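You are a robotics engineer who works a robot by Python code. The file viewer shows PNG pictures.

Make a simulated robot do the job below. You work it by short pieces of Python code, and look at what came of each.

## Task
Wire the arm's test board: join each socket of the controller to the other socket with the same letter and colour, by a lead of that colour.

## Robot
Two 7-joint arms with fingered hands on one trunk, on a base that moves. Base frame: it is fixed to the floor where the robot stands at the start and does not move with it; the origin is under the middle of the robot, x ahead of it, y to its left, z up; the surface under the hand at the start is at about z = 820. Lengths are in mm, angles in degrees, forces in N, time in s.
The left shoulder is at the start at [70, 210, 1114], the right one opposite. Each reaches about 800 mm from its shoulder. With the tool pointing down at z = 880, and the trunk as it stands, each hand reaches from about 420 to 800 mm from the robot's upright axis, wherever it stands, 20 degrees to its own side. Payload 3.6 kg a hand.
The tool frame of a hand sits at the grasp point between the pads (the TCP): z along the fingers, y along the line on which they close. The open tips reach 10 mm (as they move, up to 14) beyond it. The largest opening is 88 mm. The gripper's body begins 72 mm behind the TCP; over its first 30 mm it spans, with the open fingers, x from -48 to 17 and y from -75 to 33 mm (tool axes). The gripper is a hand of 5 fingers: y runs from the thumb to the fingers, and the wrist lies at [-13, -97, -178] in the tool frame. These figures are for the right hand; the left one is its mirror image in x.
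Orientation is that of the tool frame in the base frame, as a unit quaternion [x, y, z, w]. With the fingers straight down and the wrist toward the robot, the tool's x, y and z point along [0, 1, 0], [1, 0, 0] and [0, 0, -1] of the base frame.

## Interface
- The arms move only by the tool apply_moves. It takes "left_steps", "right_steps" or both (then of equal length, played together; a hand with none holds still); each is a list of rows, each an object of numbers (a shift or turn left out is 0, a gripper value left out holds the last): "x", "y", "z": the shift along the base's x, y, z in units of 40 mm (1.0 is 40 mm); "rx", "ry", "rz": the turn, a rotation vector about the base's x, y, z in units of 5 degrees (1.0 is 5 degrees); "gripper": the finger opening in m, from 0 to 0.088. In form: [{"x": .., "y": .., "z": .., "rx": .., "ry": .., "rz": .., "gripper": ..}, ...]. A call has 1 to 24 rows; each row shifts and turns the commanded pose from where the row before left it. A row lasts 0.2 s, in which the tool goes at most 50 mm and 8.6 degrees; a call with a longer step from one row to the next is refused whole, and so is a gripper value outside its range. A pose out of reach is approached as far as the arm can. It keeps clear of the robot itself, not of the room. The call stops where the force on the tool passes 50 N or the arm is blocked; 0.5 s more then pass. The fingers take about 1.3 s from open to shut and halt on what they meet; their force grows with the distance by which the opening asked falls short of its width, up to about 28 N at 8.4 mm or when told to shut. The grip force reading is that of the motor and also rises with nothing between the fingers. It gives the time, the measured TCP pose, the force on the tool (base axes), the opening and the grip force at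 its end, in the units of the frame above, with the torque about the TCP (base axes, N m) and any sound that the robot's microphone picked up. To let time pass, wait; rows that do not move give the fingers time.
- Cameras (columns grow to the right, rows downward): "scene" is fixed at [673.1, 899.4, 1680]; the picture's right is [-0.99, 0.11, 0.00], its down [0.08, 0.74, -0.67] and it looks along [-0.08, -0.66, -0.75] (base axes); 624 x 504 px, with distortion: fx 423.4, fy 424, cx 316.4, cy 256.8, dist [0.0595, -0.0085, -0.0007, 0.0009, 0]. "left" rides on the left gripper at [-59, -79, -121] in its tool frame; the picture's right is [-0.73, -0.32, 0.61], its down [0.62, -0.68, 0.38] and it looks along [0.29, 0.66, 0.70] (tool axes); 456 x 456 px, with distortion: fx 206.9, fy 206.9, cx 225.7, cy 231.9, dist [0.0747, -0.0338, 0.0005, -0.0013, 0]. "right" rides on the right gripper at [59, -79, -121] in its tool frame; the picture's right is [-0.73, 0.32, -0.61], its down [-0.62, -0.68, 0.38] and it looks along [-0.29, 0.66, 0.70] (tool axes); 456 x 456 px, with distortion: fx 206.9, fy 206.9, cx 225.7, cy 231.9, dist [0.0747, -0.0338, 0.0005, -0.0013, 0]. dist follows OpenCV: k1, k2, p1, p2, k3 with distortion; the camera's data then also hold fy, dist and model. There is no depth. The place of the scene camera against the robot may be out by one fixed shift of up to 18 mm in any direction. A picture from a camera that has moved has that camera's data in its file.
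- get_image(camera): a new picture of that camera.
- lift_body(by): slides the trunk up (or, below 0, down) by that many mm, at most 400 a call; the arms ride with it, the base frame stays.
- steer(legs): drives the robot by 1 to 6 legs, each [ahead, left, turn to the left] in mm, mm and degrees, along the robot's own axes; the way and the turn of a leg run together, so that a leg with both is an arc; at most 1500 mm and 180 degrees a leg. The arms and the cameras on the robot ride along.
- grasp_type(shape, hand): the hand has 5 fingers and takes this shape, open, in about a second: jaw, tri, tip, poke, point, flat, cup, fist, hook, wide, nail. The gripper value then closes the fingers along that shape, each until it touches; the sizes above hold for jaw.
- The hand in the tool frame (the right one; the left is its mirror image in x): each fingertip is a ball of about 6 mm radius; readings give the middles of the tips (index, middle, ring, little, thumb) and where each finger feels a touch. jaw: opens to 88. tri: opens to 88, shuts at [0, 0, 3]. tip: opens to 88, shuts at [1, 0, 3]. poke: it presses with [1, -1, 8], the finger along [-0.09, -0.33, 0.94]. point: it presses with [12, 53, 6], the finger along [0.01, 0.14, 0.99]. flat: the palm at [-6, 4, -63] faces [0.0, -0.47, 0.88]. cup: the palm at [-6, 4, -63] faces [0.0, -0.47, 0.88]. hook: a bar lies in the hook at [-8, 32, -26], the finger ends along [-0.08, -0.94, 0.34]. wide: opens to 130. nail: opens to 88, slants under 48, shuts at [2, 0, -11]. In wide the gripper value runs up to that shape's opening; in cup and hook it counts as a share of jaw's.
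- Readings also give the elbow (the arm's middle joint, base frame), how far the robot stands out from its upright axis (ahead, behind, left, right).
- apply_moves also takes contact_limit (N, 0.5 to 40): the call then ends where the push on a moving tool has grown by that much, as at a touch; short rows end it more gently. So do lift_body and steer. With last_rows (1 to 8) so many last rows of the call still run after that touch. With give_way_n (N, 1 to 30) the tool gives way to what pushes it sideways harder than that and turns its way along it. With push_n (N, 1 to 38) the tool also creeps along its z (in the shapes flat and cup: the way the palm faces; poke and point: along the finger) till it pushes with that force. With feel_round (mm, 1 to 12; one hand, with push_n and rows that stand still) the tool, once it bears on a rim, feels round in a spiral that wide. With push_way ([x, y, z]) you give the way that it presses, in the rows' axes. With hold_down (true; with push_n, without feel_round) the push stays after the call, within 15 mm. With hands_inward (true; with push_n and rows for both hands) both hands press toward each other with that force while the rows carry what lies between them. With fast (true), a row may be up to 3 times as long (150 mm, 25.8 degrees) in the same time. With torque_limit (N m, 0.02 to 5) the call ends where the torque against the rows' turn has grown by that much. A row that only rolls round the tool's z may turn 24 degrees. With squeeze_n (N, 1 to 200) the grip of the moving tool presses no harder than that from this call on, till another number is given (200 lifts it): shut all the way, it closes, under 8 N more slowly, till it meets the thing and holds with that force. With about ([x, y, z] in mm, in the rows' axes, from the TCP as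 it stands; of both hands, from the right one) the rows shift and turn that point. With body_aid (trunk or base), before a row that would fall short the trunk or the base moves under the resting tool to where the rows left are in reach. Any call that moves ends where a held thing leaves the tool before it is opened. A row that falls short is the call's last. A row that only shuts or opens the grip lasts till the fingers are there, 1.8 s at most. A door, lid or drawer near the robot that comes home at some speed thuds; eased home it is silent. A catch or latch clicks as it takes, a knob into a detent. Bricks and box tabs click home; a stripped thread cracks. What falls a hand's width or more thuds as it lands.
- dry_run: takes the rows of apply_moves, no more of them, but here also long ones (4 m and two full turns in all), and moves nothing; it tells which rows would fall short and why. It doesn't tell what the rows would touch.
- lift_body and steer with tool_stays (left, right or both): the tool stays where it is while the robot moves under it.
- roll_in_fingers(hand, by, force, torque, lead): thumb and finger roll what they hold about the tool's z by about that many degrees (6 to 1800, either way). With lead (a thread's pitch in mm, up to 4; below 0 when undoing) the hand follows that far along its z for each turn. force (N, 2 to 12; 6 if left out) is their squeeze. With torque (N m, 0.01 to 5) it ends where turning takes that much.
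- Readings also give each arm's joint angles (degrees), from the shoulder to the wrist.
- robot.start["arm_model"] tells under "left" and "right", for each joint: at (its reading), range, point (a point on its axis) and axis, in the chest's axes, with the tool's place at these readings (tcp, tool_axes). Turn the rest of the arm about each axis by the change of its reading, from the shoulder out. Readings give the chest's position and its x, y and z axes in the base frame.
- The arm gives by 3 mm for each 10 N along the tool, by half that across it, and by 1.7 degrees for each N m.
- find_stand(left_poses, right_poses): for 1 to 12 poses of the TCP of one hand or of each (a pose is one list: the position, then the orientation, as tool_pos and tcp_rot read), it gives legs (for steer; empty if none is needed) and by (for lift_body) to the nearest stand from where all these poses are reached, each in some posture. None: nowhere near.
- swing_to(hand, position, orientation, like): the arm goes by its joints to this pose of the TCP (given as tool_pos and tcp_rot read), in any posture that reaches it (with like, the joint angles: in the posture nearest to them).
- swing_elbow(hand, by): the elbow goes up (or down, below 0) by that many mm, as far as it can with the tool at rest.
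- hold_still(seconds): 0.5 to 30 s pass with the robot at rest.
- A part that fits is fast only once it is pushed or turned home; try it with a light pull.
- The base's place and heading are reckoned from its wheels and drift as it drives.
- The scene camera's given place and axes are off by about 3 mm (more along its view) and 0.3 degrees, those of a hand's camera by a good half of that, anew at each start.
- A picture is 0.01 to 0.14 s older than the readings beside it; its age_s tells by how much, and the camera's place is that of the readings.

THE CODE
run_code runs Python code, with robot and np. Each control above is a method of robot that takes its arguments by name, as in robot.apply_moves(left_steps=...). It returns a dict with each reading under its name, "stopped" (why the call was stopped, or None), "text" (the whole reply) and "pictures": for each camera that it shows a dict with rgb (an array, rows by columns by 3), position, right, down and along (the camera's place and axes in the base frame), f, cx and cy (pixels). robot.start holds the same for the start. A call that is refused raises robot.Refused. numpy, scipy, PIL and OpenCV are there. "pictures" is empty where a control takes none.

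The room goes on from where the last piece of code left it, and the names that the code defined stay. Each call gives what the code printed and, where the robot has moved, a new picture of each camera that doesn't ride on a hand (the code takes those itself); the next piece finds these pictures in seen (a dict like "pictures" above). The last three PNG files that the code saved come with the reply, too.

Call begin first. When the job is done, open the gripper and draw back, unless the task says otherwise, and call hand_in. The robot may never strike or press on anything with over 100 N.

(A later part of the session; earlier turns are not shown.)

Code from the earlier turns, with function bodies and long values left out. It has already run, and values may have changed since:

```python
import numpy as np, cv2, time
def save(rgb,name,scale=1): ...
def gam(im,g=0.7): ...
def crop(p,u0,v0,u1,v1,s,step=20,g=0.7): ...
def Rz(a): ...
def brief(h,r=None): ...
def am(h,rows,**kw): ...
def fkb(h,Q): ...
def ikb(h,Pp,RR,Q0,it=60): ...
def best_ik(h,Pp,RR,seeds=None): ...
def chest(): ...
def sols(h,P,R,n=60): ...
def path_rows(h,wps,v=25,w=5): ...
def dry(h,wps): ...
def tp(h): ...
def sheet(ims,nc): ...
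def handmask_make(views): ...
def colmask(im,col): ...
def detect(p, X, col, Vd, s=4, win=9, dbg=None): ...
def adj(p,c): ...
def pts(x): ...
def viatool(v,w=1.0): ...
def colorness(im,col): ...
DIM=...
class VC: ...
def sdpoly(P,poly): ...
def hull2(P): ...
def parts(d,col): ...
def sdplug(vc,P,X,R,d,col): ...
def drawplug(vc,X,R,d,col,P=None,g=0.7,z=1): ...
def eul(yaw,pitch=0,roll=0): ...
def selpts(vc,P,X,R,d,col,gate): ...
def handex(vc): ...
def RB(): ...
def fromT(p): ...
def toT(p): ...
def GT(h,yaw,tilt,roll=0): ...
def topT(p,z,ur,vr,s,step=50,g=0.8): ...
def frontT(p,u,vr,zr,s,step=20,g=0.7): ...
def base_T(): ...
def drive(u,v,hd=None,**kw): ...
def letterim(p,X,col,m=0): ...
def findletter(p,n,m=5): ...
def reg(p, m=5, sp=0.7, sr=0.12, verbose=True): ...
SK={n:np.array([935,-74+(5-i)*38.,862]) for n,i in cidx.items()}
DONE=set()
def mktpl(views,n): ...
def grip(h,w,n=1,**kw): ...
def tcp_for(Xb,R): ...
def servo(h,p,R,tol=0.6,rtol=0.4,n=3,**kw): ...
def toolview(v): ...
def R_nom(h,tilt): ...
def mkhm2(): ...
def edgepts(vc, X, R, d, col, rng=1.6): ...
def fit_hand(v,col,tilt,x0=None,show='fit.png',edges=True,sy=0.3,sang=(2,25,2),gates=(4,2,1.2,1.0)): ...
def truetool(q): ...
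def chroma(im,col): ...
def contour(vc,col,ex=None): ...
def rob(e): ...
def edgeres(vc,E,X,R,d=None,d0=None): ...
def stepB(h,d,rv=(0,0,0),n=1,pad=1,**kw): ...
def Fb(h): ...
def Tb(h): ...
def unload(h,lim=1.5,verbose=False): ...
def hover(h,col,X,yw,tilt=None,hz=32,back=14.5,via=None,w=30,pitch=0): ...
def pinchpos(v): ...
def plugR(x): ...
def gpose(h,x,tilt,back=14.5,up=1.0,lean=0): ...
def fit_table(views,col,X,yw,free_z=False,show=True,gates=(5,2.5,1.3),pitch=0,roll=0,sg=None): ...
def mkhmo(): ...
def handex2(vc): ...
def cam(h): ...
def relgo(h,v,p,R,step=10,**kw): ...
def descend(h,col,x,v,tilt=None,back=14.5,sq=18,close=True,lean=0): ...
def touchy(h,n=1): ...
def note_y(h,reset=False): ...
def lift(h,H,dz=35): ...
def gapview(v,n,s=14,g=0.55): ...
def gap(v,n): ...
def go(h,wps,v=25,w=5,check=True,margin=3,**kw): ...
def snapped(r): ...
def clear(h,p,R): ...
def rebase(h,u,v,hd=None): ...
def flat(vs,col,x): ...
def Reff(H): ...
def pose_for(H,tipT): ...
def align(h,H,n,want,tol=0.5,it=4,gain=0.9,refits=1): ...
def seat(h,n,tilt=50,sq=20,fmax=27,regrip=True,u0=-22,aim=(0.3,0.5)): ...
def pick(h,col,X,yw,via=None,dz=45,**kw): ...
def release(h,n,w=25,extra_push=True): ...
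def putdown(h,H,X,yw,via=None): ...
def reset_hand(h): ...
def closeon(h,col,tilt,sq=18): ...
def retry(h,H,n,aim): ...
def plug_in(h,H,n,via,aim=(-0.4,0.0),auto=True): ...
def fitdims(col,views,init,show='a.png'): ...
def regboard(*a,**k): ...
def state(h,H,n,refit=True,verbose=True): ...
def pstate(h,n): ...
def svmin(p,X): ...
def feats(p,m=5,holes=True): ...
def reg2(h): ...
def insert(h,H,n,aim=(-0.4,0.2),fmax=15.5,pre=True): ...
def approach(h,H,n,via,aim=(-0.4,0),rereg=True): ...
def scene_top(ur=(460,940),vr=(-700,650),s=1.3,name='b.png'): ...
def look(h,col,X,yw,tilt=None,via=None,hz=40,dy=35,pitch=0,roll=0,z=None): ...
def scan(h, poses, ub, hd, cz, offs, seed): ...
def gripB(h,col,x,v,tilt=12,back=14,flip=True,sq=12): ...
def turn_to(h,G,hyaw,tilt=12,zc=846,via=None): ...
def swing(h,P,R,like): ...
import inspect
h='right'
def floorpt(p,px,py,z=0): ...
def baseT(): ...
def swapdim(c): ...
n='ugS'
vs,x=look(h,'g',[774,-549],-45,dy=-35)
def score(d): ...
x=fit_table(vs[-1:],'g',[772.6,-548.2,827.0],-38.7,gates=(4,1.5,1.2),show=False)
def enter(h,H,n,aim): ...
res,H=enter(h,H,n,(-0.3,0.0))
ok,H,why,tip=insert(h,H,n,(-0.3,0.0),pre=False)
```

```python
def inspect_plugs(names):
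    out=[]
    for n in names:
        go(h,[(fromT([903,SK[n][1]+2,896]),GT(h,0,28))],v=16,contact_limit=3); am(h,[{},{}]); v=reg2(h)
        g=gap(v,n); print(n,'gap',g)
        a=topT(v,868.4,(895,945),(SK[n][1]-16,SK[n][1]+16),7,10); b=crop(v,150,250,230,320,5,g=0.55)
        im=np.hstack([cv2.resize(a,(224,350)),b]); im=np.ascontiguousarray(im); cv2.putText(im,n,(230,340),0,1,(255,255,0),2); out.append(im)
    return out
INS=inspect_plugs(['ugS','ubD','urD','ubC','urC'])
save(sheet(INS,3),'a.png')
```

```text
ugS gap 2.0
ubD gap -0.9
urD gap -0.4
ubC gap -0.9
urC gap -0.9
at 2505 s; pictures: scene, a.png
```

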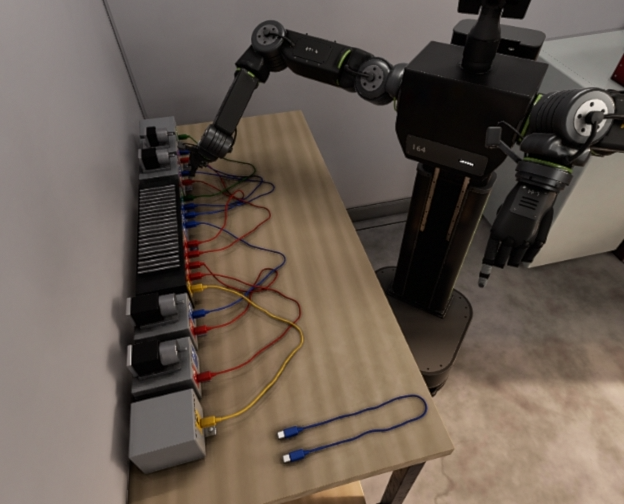

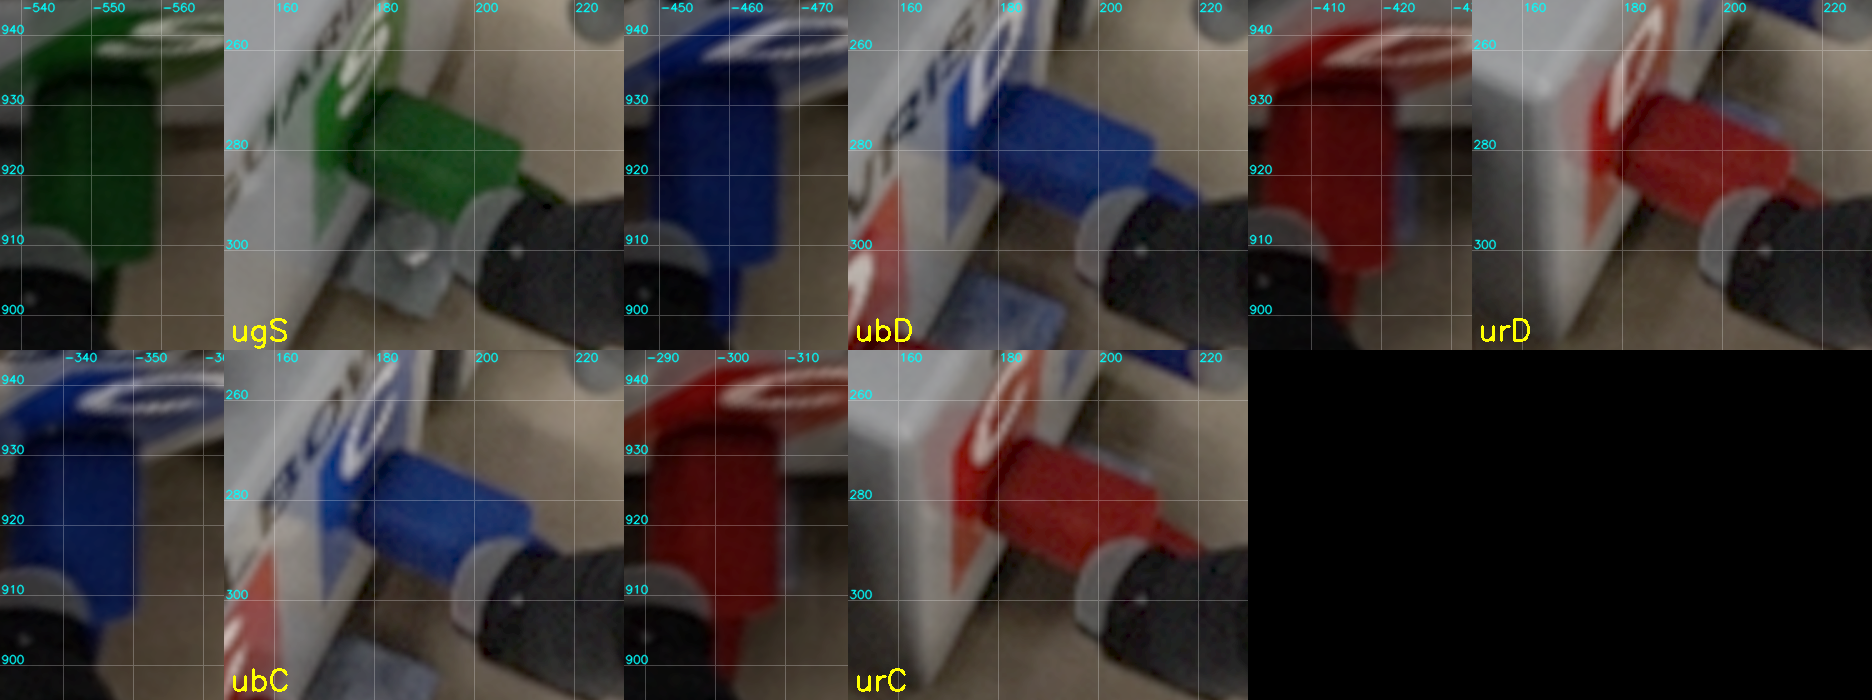

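```python
n='ubC'
grip(h,24,1,squeeze_n=200)
go(h,[(fromT([912,SK[n][1],892]),GT(h,0,36))],v=14,contact_limit=3)
R=GT(h,0,36); print(dry(h,[(tcp_for(fromT(SK[n]+[-18,0.3,0.5]),R),R),(tcp_for(fromT(SK[n]+[-10,0.3,0.5]),R),R)]))
ok=seat(h,n,tilt=36,sq=18,fmax=13,u0=-18)
release(h,n,extra_push=False); grip(h,30)
INS2=inspect_plugs(['ubC']); save(np.hstack([INS[3],INS2[0],INS[1]]),'a.png')
```

```text
every row is in reach
 pinch [-20.1   0.1  -0.2] gap -0.9 [ 0.1 -0.3  0.1]
 pinch [-16.8  -0.5   1.6] gap 1.2 [0.3 0.2 0.2]
 pinch [-18.2   0.    0.5] gap 1.4 [-0.3 -0.  -0.6]
right pos [966.5, -211.9, 865.4] F [0.17, 0.3, 0.13] w 8.4 gf 17.9 q [29, 98, -72, 94, -141, 65, -4] ['right_touch: [[1.3, 8.2, 3.3], -, -, -, [0.5, -7.0, 1.8]]']
  pinch [-18.2  -0.2   1.1] F [0.2 0.3 0.1] T [-0.01 -0.04  0.01] x (1.3, 0.5) 
  pinch [-17.7  -0.3   2.1] F [-0.8  1.   0. ] T [ 0.01  0.01 -0.04] x (-0.6, 0.1) 
  pinch [-18.9  -0.1   1.5] F [-4.6 -0.7  0.2] T [ 0.01  0.02 -0.03] x (1.0, -1.3) 
  pinch [-18.5  -0.2   1.3] F [-8.  -1.1  0. ] T [ 0.01  0.05 -0.02] x (0.9, -0.5) 
  pinch [-16.   -0.8  -0.3] F [-12.   -0.7  -0.7] T [-0.    0.05 -0.03] x (-0.5, -2.0) 
  pinch [-15.6  -0.3   0.2] F [-15.8  -0.4   0. ] T [-0.    0.04 -0.07] x (0.4, -1.6) 
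limit
released; gap 0.7 []
ubC gap -0.9
at 2536 s; pictures: scene, ins.png, rel.png, a.png
```

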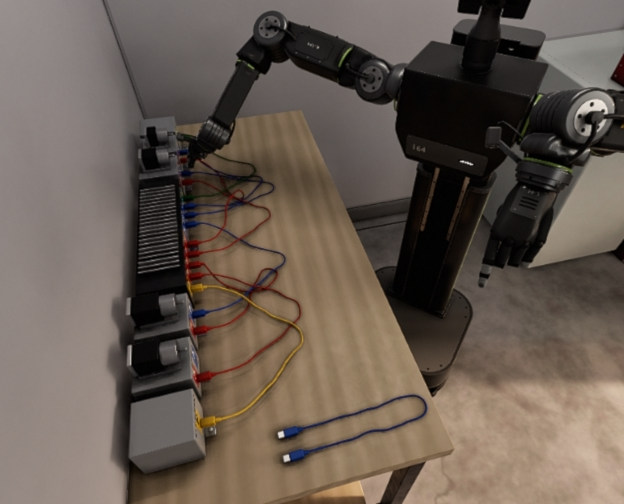

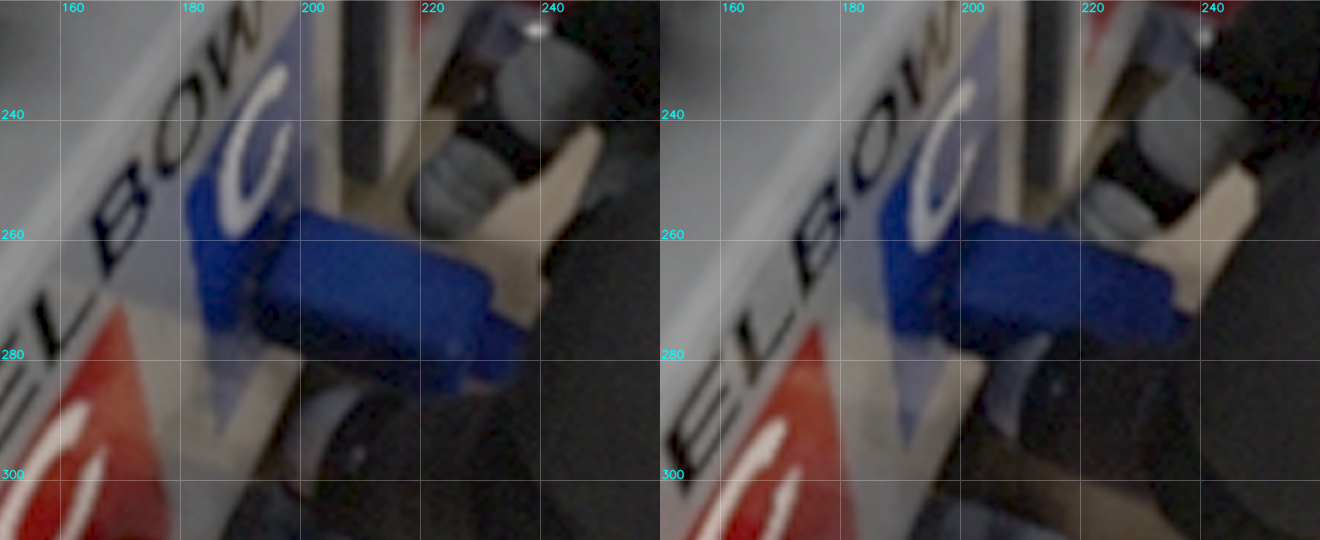

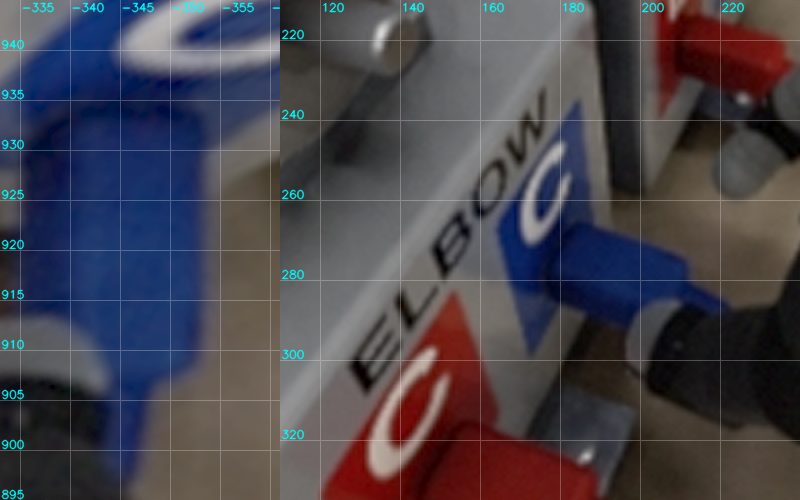

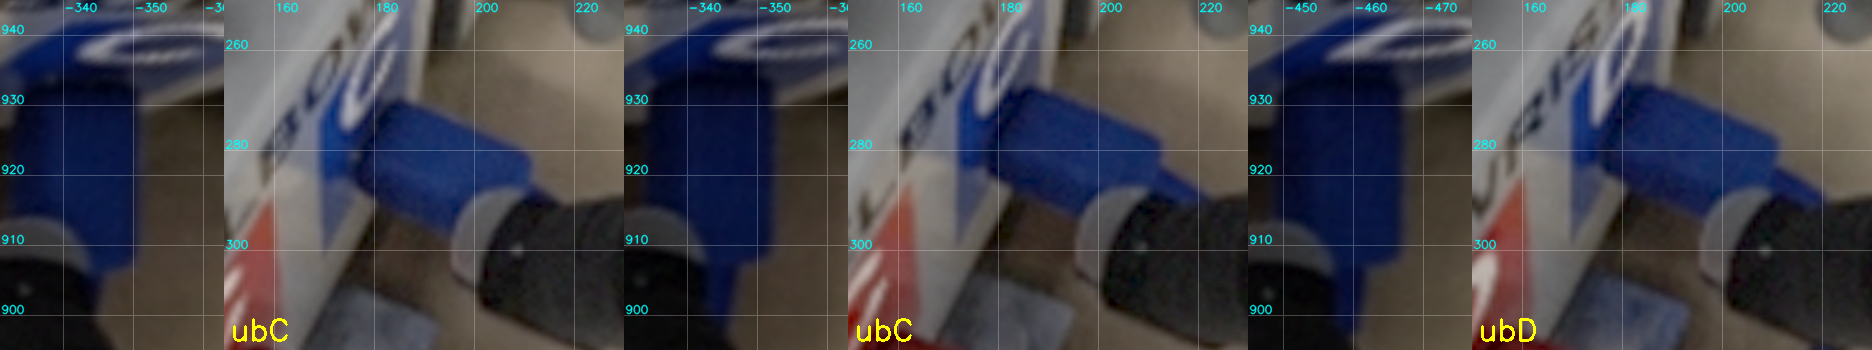

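```python
go(h,[(fromT([850,-350,940]),GT(h,0,28)),(fromT([800,-480,1000]),GT(h,15,28))])
r=drive(140,300,45); r=drive(140,920,45); print(tp(h),brief(h))
go(h,[(fromT([790,450,930]),GT(h,30,28))]); am(h,[{}]); v=cam(h); regboard([v],m=24); regboard([v])
vs,x=look(h,'b',[783,492],0,dy=-35)
print(x,brief(h))
```

```text
base [144.5 297.8  45.5] None []
base [149.5 917.3  43.9] None []
[ 742.6  473.1 1002.5] right pos [684.1, 574.5, 1002.5] F [1.2, -0.7, -0.4] w 30.5 gf 0.1 q [36, 139, -90, 110, -132, 32, -31]
board shift [-7.87 13.71  0.09] n [5] rms 0.07 view corr [[-0.0, 0.2, 0.3]]
board shift [-0.04  0.04  0.  ] n [5] rms 0.06 view corr [[-0.1, 0.2, 0.2]]
plug [786.2 489.4 827.3   2.7   0.    0. ] n [210] res 0.14
plug [786.4 488.5 825.4   2.8  -0.5   2. ] n [186, 211] res 0.23
[786.42 488.46 825.41   2.77  -0.52   2.  ] right pos [663.2, 603.5, 870.1] F [-0.13, 0.09, 0.38] w 30.5 gf 0.0 q [86, 129, -119, 111, -151, 66, -28]
at 2557 s; pictures: scene, cam.png, tab.png
```

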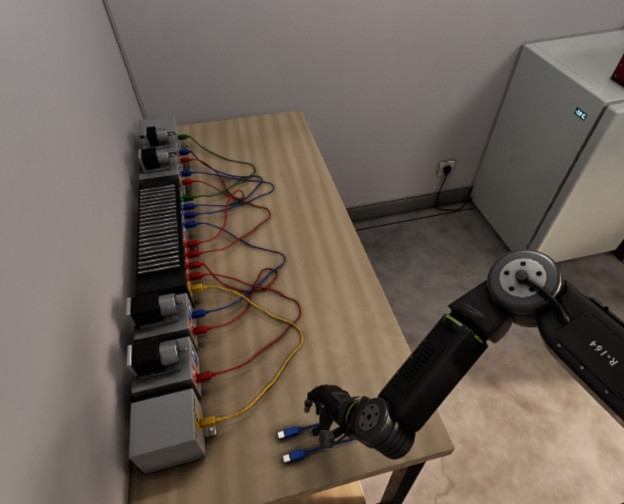

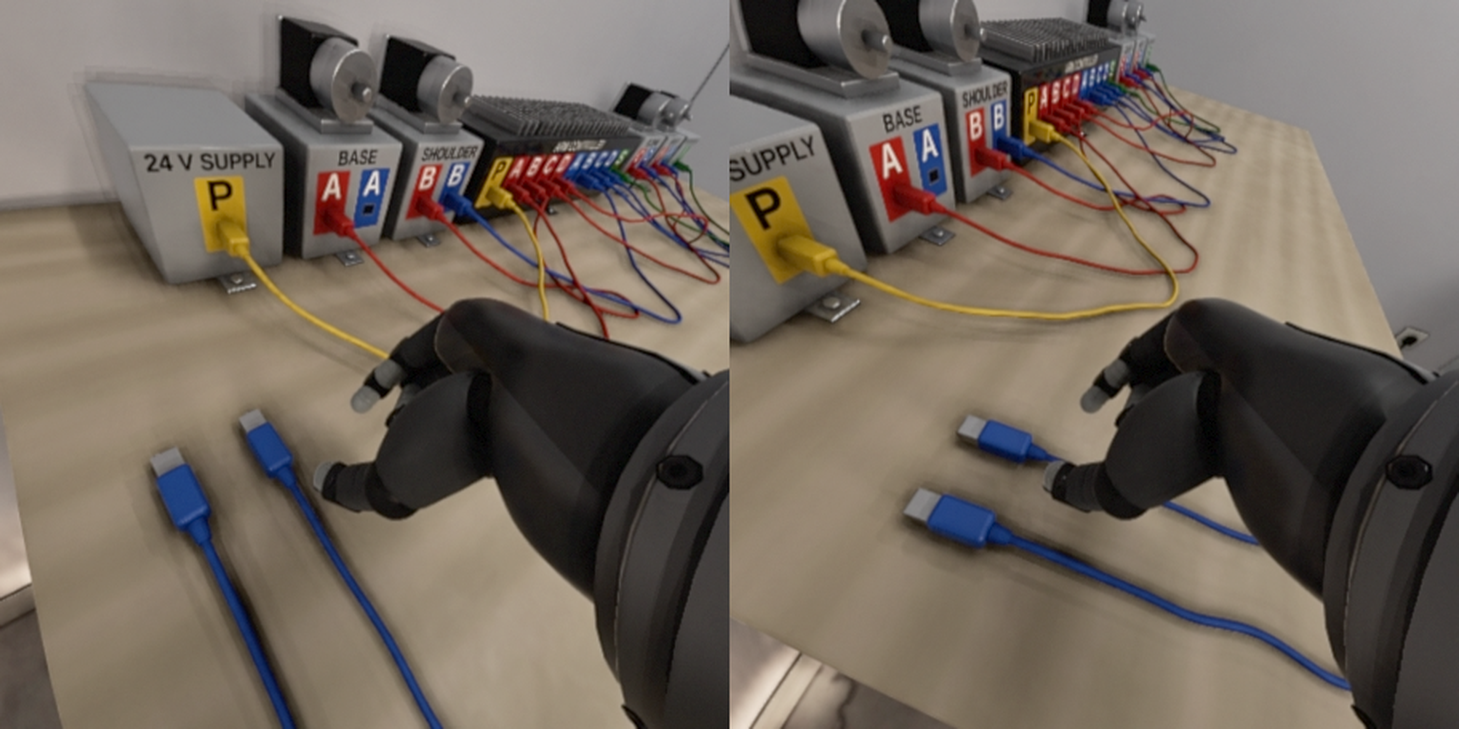

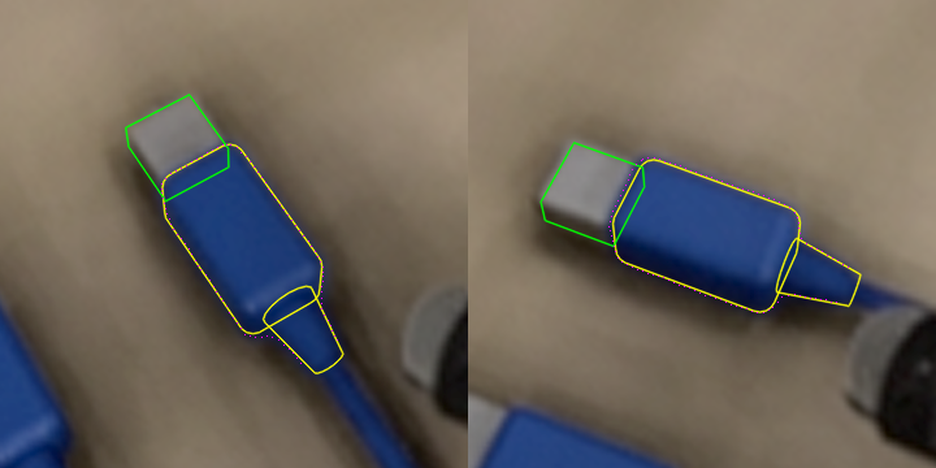

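```python
regboard(vs)
x=fit_table(vs[-1:],'b',[786.2,489.4,827.5],2.7,gates=(4,1.5,1.2),show=False)
H=descend(h,'b',x,vs[1])
H=lift(h,H,40)
print(brief(h))
wp=[(fromT([720,430,890]),GT(h,-30,28)),(fromT([650,380,885]),GT(h,-60,28))]
print(dry(h,wp))
r=go(h,wp,v=16,w=4,contact_limit=3); print(r['stopped'],brief(h))
r=drive(130,760,45,contact_limit=3); print(tp(h))
p=scene_top((460,940),(-100,620),1.9)
```

```text
board shift [-0.45 -1.21  0.22] n [4, 4] rms 0.04 view corr [[-0.3, -0.1, -0.1], [0.2, 0.1, 0.3]]
plug [786.3 490.5 827.5   2.5   0.    0. ] n [212] res 0.14
plug [785.9 488.9 827.5   2.8   0.    0. ] n [114] res 0.12
down [769.8 488.1 831.5] err [ 0.3 -0.3  0.3] [-0.2  0.8 -0.2] w 30.5
right pos [699.2, 604.8, 831.5] F [-0.18, 0.1, 0.35] w 9.6 gf 18.2 q [89, 120, -127, 100, -152, 58, -25] ['right_touch: [[-0.3, 9.1, 2.1], -, -, -, [0.3, -5.7, 1.8]]']
in hand [-14.7   2.    2.5   0.3   0.4   0.7] tip(tool) [22.27  1.83 17.95] n 63 7 res 0.22
[769.1 488.  871.1] [ 0.4  0.4 -0.6] gf 18.6 ['right_touch: [[-0.4, 10.2, 2.7], -, -, -, [0.4, -5.4, 1.6]]']
in hand [-14.8   2.    2.6   0.2   1.3   2.2] tip(tool) [22.04  1.81 18.43] n 66 8 res 0.17
right pos [698.5, 604.5, 871.1] F [0.3, 0.4, -0.6] w 9.8 gf 18.6 q [85, 124, -117, 104, -148, 62, -32]
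every row is in reach
['right_touch: [[1.0, 8.6, 3.2], -, -, -, [0.9, -6.9, 2.3]]']
None right pos [597.0, 482.3, 887.9] F [0.5, 0.4, 0.5] w 9.8 gf 17.9 q [58, 119, -108, 90, -108, 77, 3]
base [132.  759.   44.8] None ['right_touch: [[0.8, 9.0, 3.4], -, -, -, [1.4, -5.5, 3.4]]']
[634.5 243.8 887.8]
at 2584 s; pictures: scene, pre.png, fit.png, b.png
```

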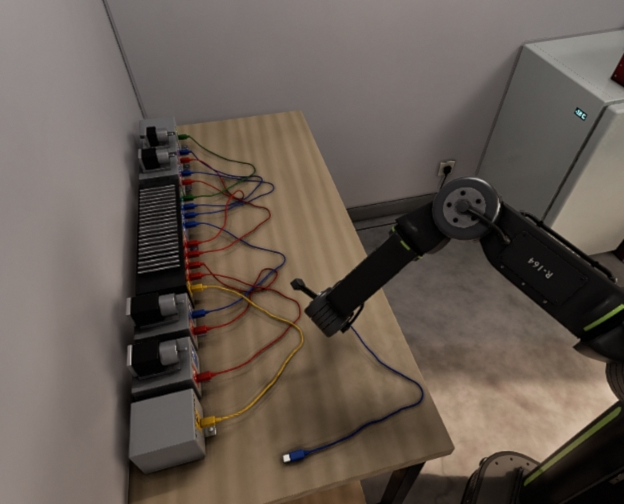

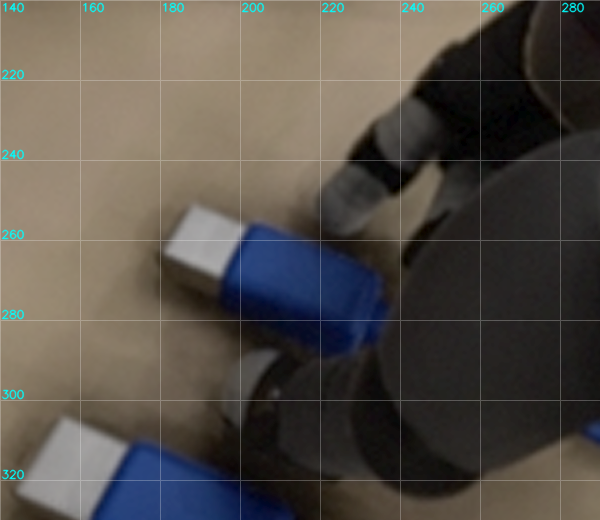

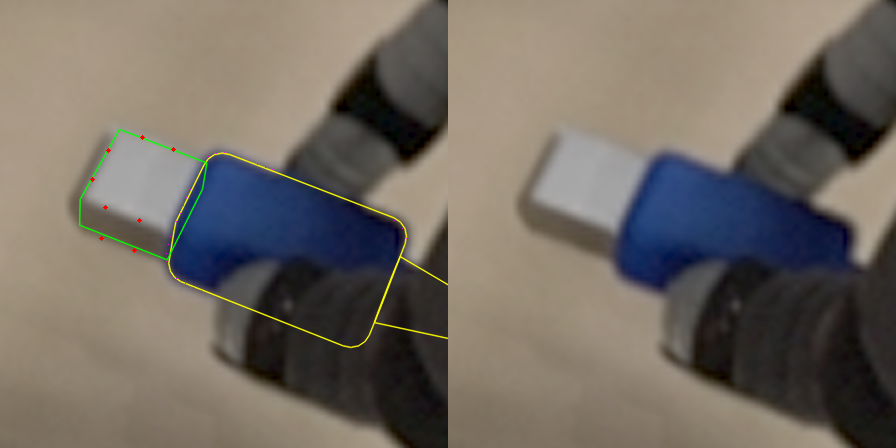

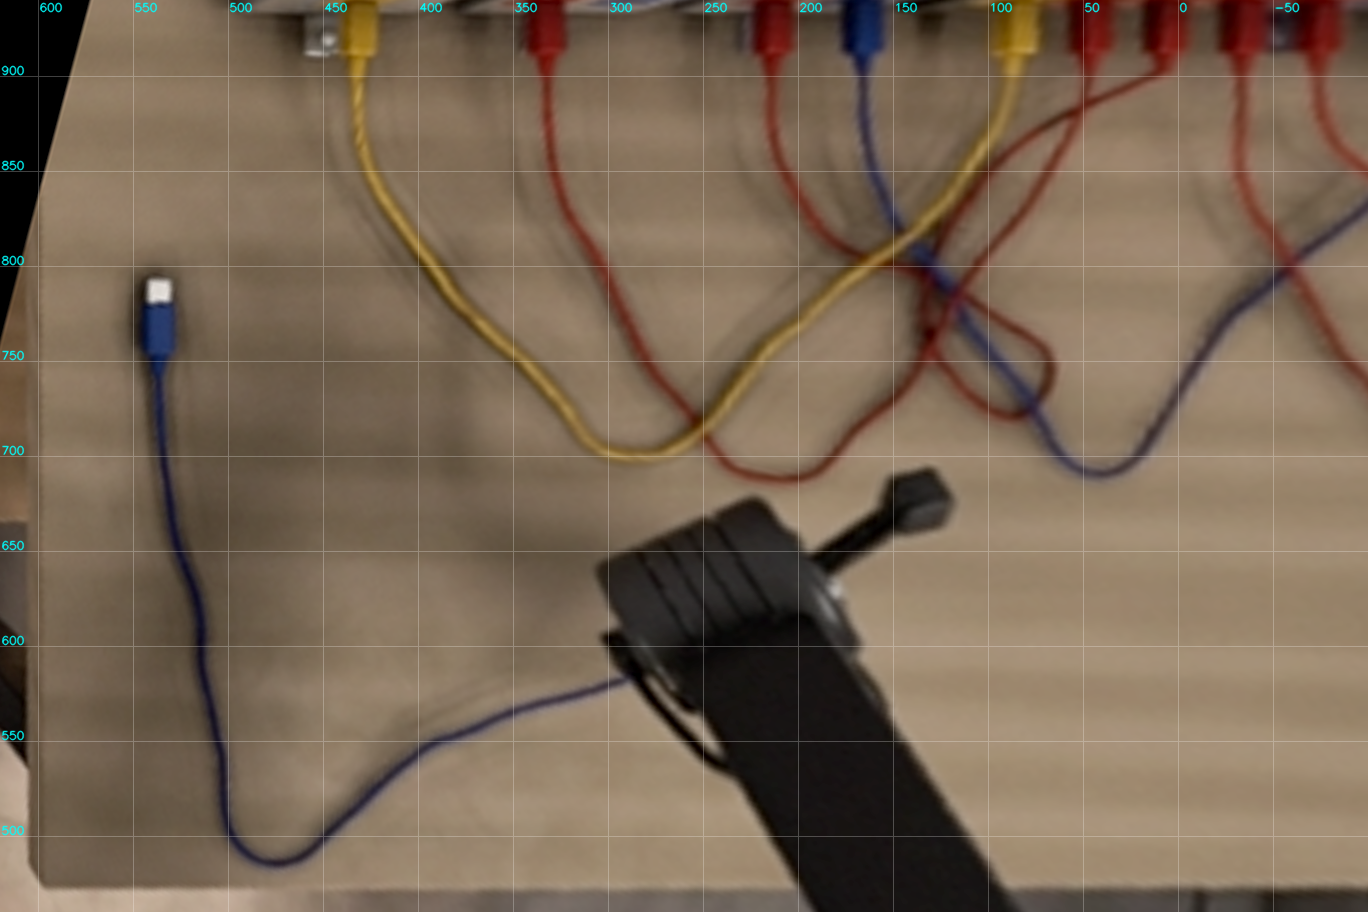

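```python
r=drive(130,720,45,contact_limit=3)
H=lift(h,H,0)
putdown(h,H,[610,190],-72); print(brief(h))
go(h,[(fromT([700,270,950]),GT(h,-20,28))])
r=drive(130,960,45); print(tp(h),brief(h))
go(h,[(fromT([780,490,920]),GT(h,25,28))]); am(h,[{}]); v=cam(h); regboard([v],m=20)
vs,x=look(h,'b',[785,535],2,dy=-35)
print(x,brief(h))
```

```text
base [132.5 722.2  44.7] None ['right_touch: [[0.2, 8.6, 2.8], -, -, -, [0.4, -5.1, 2.9]]']
[632.5 205.4 888.1] [-0.1  0.2 -0.2] gf 18.1 ['right_touch: [[1.2, 9.4, 2.3], -, -, -, [1.2, -5.6, 3.9]]']
in hand [-15.4   2.    2.7  -0.    1.3   2.4] tip(tool) [22.5   1.89 18.82] n 60 8 res 0.20
['right_touch: [[1.5, 9.0, 3.0], -, -, -, [1.3, -5.2, 3.0]]']
put [608.2 206.5 832.5] [-0.1  0.  -0.8] False
right pos [578.9, 304.0, 867.9] F [-0.6, 0.9, -0.6] w 27.4 gf 0.1 q [38, 111, -103, 85, -91, 71, 12]
base [122.7 963.9  45.3] None []
[693.5 515.4 950.6] right pos [619.8, 620.8, 950.6] F [-0.9, 0.7, -0.5] w 27.3 gf 0.0 q [30, 128, -87, 109, -120, 56, -6]
board shift [ 0.11  0.41 -0.02] n [4] rms 0.02 view corr [[-0.0, 0.1, 0.1]]
plug [783.9 534.9 827.3   9.    0.    0. ] n [216] res 0.12
plug [784.4 534.5 826.6   9.9  -2.4   2.9] n [185, 215] res 0.19
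[784.38 534.45 826.64   9.92  -2.42   2.85] right pos [659.4, 645.6, 869.8] F [-0.01, 0.58, -0.15] w 27.3 gf 0.1 q [75, 123, -115, 101, -146, 56, -26]
at 2612 s; pictures: scene, fit.png, cam.png, tab.png
```

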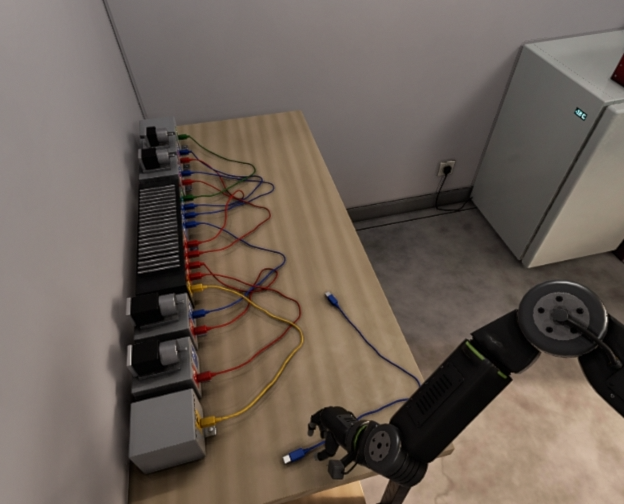

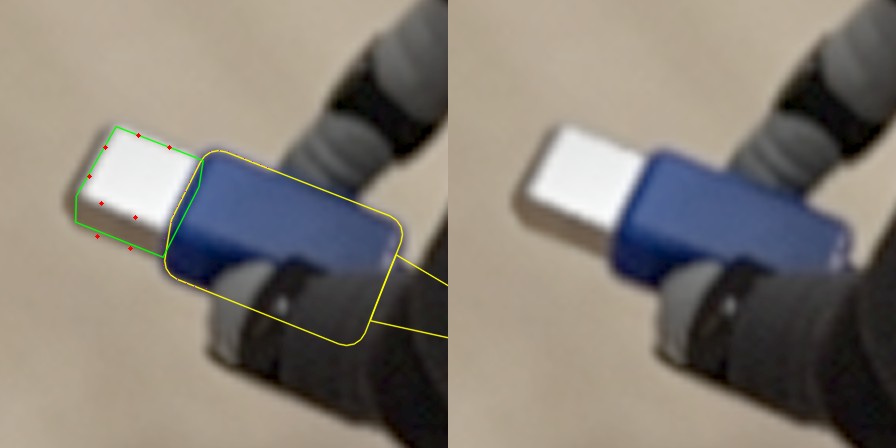

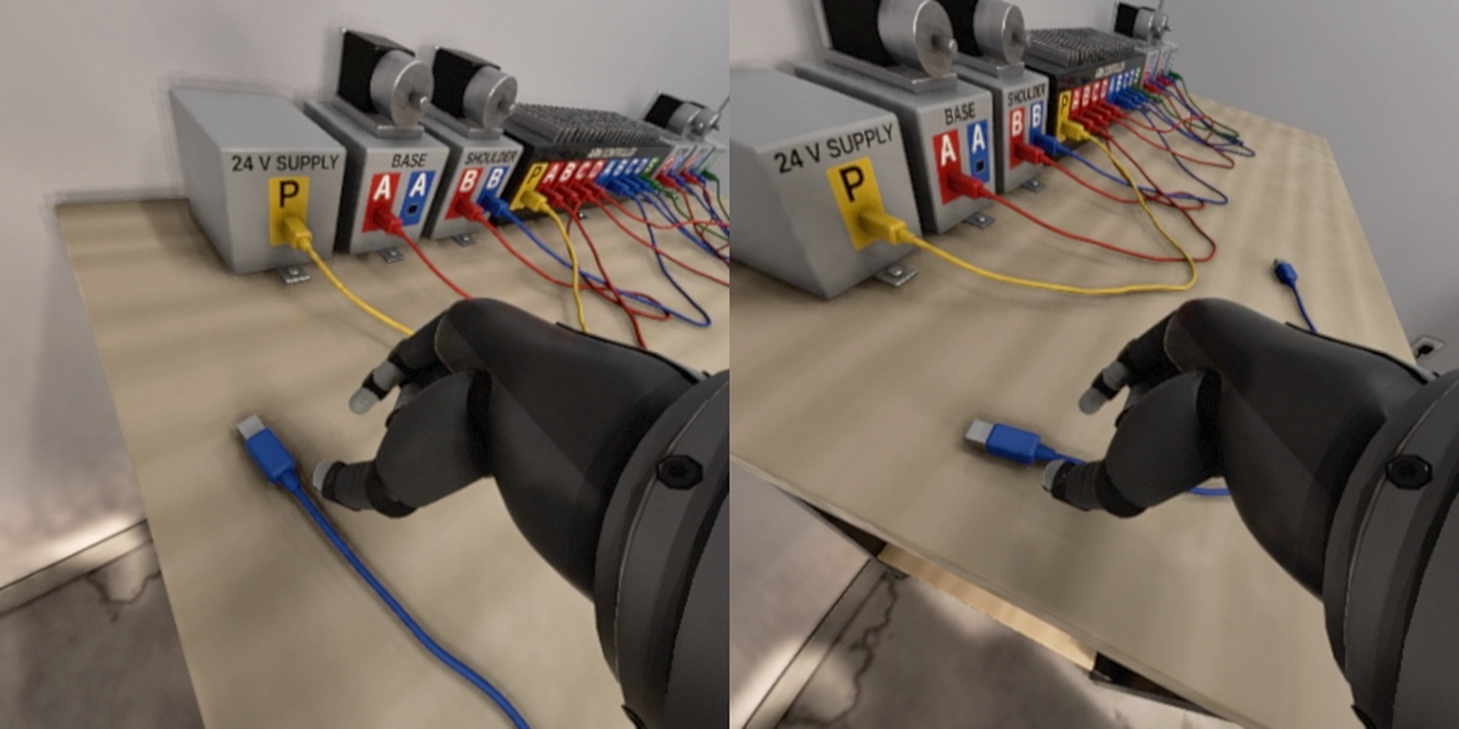

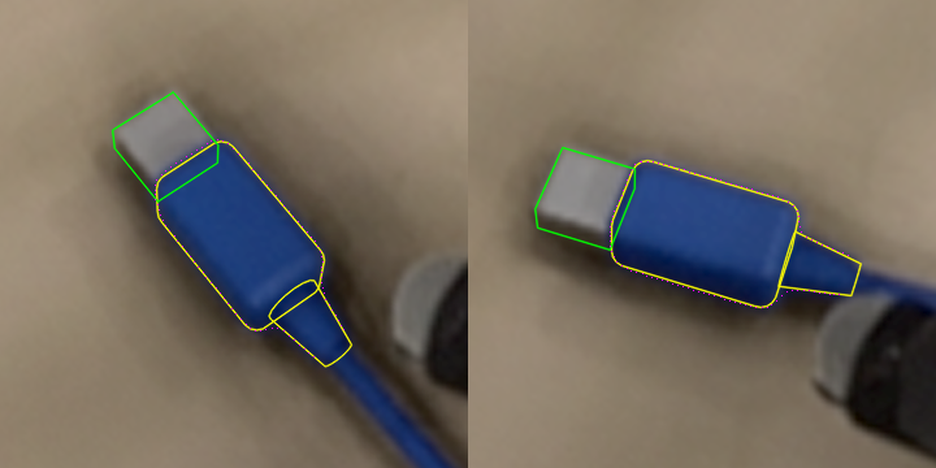

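```python
regboard(vs); grip(h,30)
x=fit_table(vs[-1:],'b',[783.9,534.9,827.0],9,gates=(4,1.5,1.2),show=False)
H=descend(h,'b',x,vs[1])
H=lift(h,H,45)
r=am(h,[{}]); assert r['right_finger_force']>14
r=go(h,[(fromT([790,480,905]),GT(h,15,28))],v=16,w=4,contact_limit=3); print(r['stopped'],brief(h))
r=drive(158,800,45,contact_limit=3); print(tp(h))
am(h,[{}]); v=cam(h); regboard([v],m=20)
p,R=pose_for(H,SK['ubA']+[14,0,0]); p1,R1=pose_for(H,SK['ubA']-[60,8,-8]); p2,R2=pose_for(H,SK['ubA']-[30,0,0])
t=dry(h,[(p1,Rz(25)@R1),(p2,R2),(p,R)]); print(t)
```

```text
board shift [ 0.45 -0.26  0.1 ] n [2, 2] rms 0.04 view corr [[-0.1, 0.1, -0.2], [0.0, -0.2, 0.1]]
plug [783.4 534.9 827.    8.9   0.    0. ] n [216] res 0.12
plug [784.5 534.  827.    9.2   0.1   0.1] n [132] res 0.22
down [770.1 529.7 829.2] err [ 1.3 -0.4  0.7] [-0.4  0.5  0.2] w 29.1
right pos [694.4, 646.1, 829.0] F [-0.03, -0.24, 0.11] w 8.7 gf 18.1 q [76, 114, -123, 89, -147, 44, -25] ['right_touch: [[1.5, 7.0, 3.4], -, -, -, [-0.5, -7.7, 2.9]]']
in hand [-12.9  -0.6   0.5   3.    0.4  -0.4] tip(tool) [21.58 -1.9  15.26] n 62 8 res 0.21
[770.1 529.8 875.3] [-1.1 -0.4 -0.4] gf 18.1 ['right_touch: [[0.8, 7.2, 2.8], -, -, -, [0.1, -7.7, 2.3]]']
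in hand [-13.   -0.8   0.8   2.5   0.6   1.4] tip(tool) [21.52 -1.86 15.6 ] n 63 8 res 0.24
['right_touch: [[0.4, 6.8, 2.6], -, -, -, [1.2, -8.2, 1.7]]']
None right pos [719.8, 600.5, 906.1] F [-0.2, 0.0, -0.3] w 8.1 gf 17.7 q [71, 121, -110, 83, -132, 34, -51]
base [158.8 799.2  45.2] None ['right_touch: [[1.1, 7.5, 3.3], -, -, -, [-0.3, -8.1, 2.0]]']
[822.1 312.6 906.7]
board shift [ 1.27 -3.36  0.08] n [6] rms 0.16 view corr [[-0.2, 0.6, 0.7]]
every row is in reach
at 2638 s; pictures: scene, pre.png, fit.png
```

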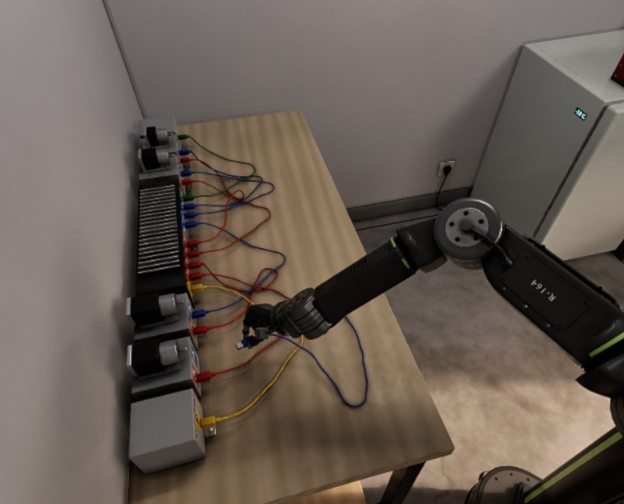

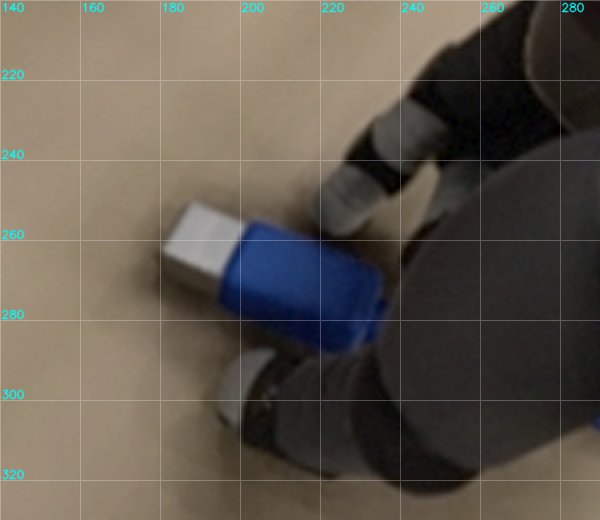

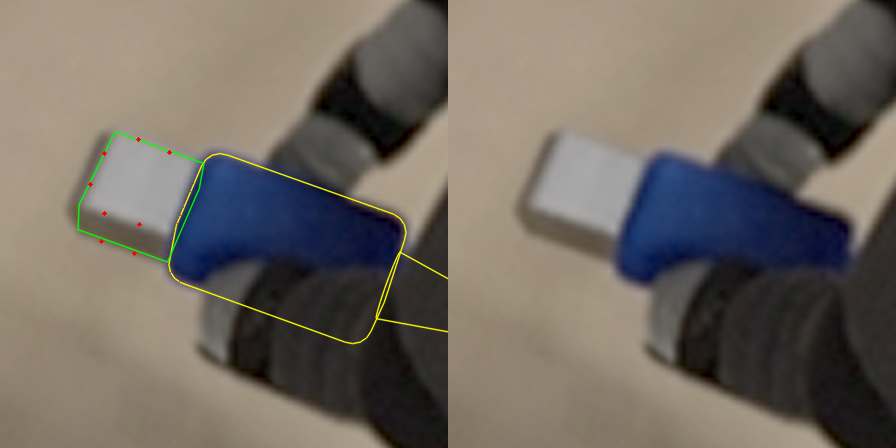

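```python
src=inspect.getsource(insert)
src=src.replace("if tip[0]<2.8 and F[0]<-6.5: why='rim';break","if (tip[0]<2.8 and F[0]<-6.5) or (tip[0]<4.3 and F[0]<-9): why='rim';break")
exec(src)
ok,H=plug_in(h,H,'ubA',[],auto=False)
print(ok,brief(h))
```

```text
['right_touch: [[1.2, 7.5, 3.2], -, -, -, [1.4, -8.7, 2.3]]']
['right_touch: [[-0.1, 7.0, 2.5], -, -, -, [-1.2, -8.3, 2.1]]']
right pos [833.4, 435.3, 865.3] F [0.07, 0.06, 0.02] w 8.3 gf 17.3 q [75, 102, -120, 62, -124, 40, -42]
board shift [ 0.72 -0.26 -0.01] n [8, 5] rms 0.15 view corr [[-0.4, 0.3, 0.2], [0.2, -0.0, 0.3]]
in hand [-12.8  -0.9   0.8   0.9  -1.5   2.2] tip(tool) [21.83 -1.3  14.74] n 62 8 res 0.19
tip-socket [-33.72  -1.3    0.29] ypr [ 1.2 -1.5  0.9] F [0.1 0.  0. ]
tip-socket [-15.07  -0.52   1.43] ypr [ 1.1 -1.8  1. ] F [-0.4 -0.2 -0.6]
tip-socket [-12.88  -0.92  -0.6 ] ypr [ 1.1 -1.8  1. ] F [-0.1  0.2  0.8]
in hand [-12.7  -0.9   0.7   1.   -2.6   2.1] tip(tool) [21.98 -1.38 14.21] n 62 7 res 0.22
tip-socket [-3.69  0.17  0.33] ypr [ 1.3 -2.9  1. ] F [ 0.1  0.5 -0.5]
tip-socket [-3.89  0.3   0.35] ypr [ 1.2 -1.2  1.3] F [-0.7 -0.2 -1. ]
tip-socket [-4.44 -0.36 -0.1 ] ypr [ 1.2 -1.2  1.3] F [ 0.3 -0.1 -0.3]
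  tip [-2.9  0.3 -0.4] F [-0.1 -0.3  0.1] x (0.7, 0.9)  
  tip [-1.5 -0.6 -1. ] F [ 0.  -0.3 -0.4] x (1.4, 1.3)  
  tip [-0.9  0.2 -0.2] F [-0.6  0.3 -0.2] x (0.3, 1.4)  
  tip [ 1.  -0.3  0. ] F [-1.2 -0.3 -0.2] x (-0.2, 1.4)  
  tip [ 1.7 -0.2  0.2] F [-3.2  0.2  0. ] x (1.0, -0.4)  
  tip [ 3.1 -0.3  0.1] F [-4.4 -0.3  0. ] x (-0.5, 0.5)  
  tip [ 5.4 -1.2 -0.6] F [-3.8 -0.2 -0.4] x (-0.3, 0.2)  
  tip [ 5.4 -1.1  1.7] F [-4.8 -0.2 -0. ] x (0.4, -0.1)  
  tip [ 7.1 -1.1 -1. ] F [-7.4 -1.5 -0.1] x (1.1, 0.1)  
  tip [ 9.2 -0.4  1.9] F [-9.6 -1.4 -0.7] x (-0.8, -1.7)  
  tip [ 9.6 -1.4  1.9] F [-12.   -1.5  -0.6] x (-0.7, -1.6)  
  tip [12.6  0.   0.9] F [-11.2  -1.7  -0.8] x (1.0, 0.6) SNAP 

final push [-14.6   0.7  -1.5]
released; gap -0.9 []
True right pos [861.7, 442.0, 887.1] F [0.44, 0.06, -0.06] w 28.3 gf 0.0 q [75, 98, -116, 52, -115, 42, -54]
at 2676 s; pictures: scene, fit.png, ins.png, rel.png
```

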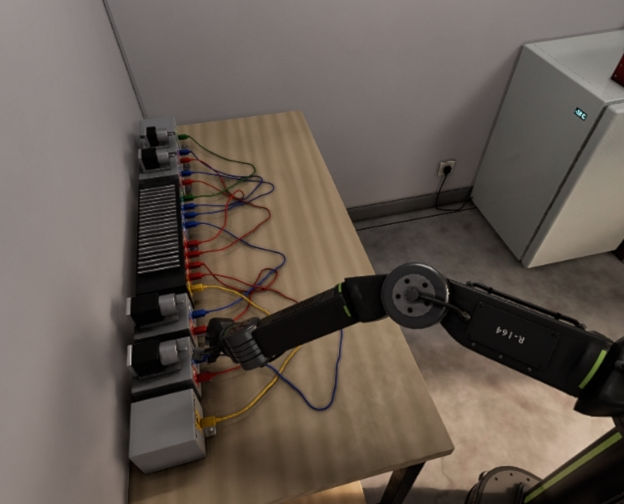

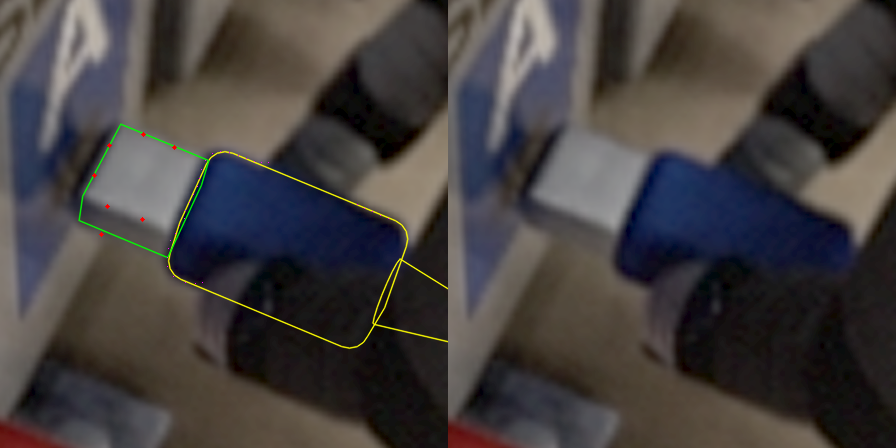

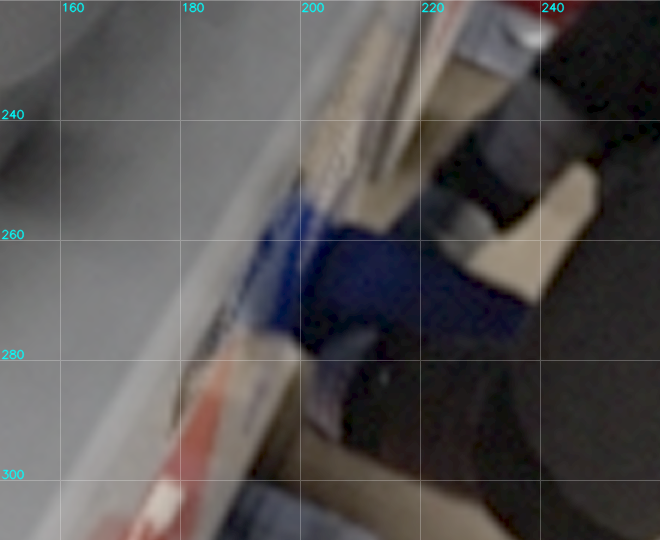

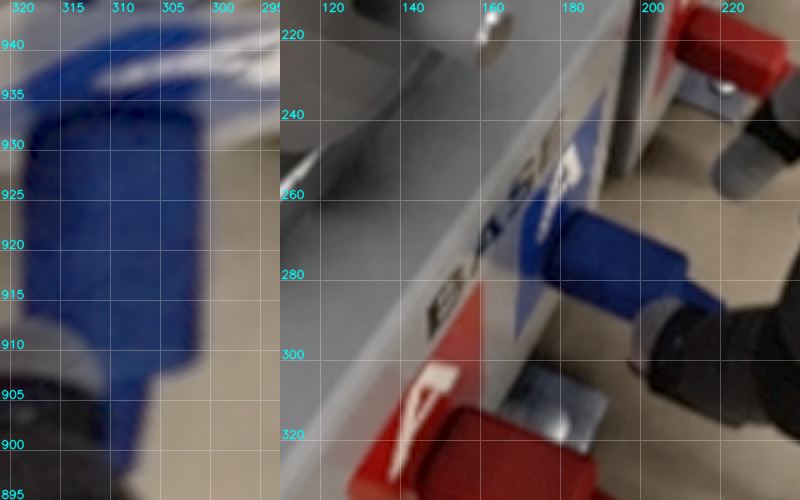

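```python
INSL=inspect_plugs(['uyP','urA','ubA'])
go(h,[(fromT([860,330,940]),GT(h,0,28))])
r=drive(150,690,45); am(h,[{}]); regboard([cam(h)])
INSL+=inspect_plugs(['urB','ubB'])
save(sheet(INSL,3),'a.png')
go(h,[(fromT([840,190,940]),GT(h,0,28)),(fromT([680,220,930]),GT(h,-30,28))]); am(h,[{}]); v=cam(h)
save(gam(v['rgb'],0.7),'cam.png',1.6); save(topT(v,827,(540,700),(110,270),4,20),'b.png'); print(brief(h))
```

```text
uyP gap 0.4
urA gap -0.9
ubA gap -0.9
base [149.5 683.1  44.8] None []
board shift [-0.64 -3.5  -0.19] n [4] rms 0.31 view corr [[-0.2, 0.5, 0.6]]
urB gap -0.2
ubB gap -0.9
right pos [649.2, 317.7, 930.8] F [-0.15, -0.33, 0.52] w 28.3 gf 0.1 q [56, 129, -102, 110, -126, 72, -6]
at 2710 s; pictures: scene, a.png, cam.png, b.png
```

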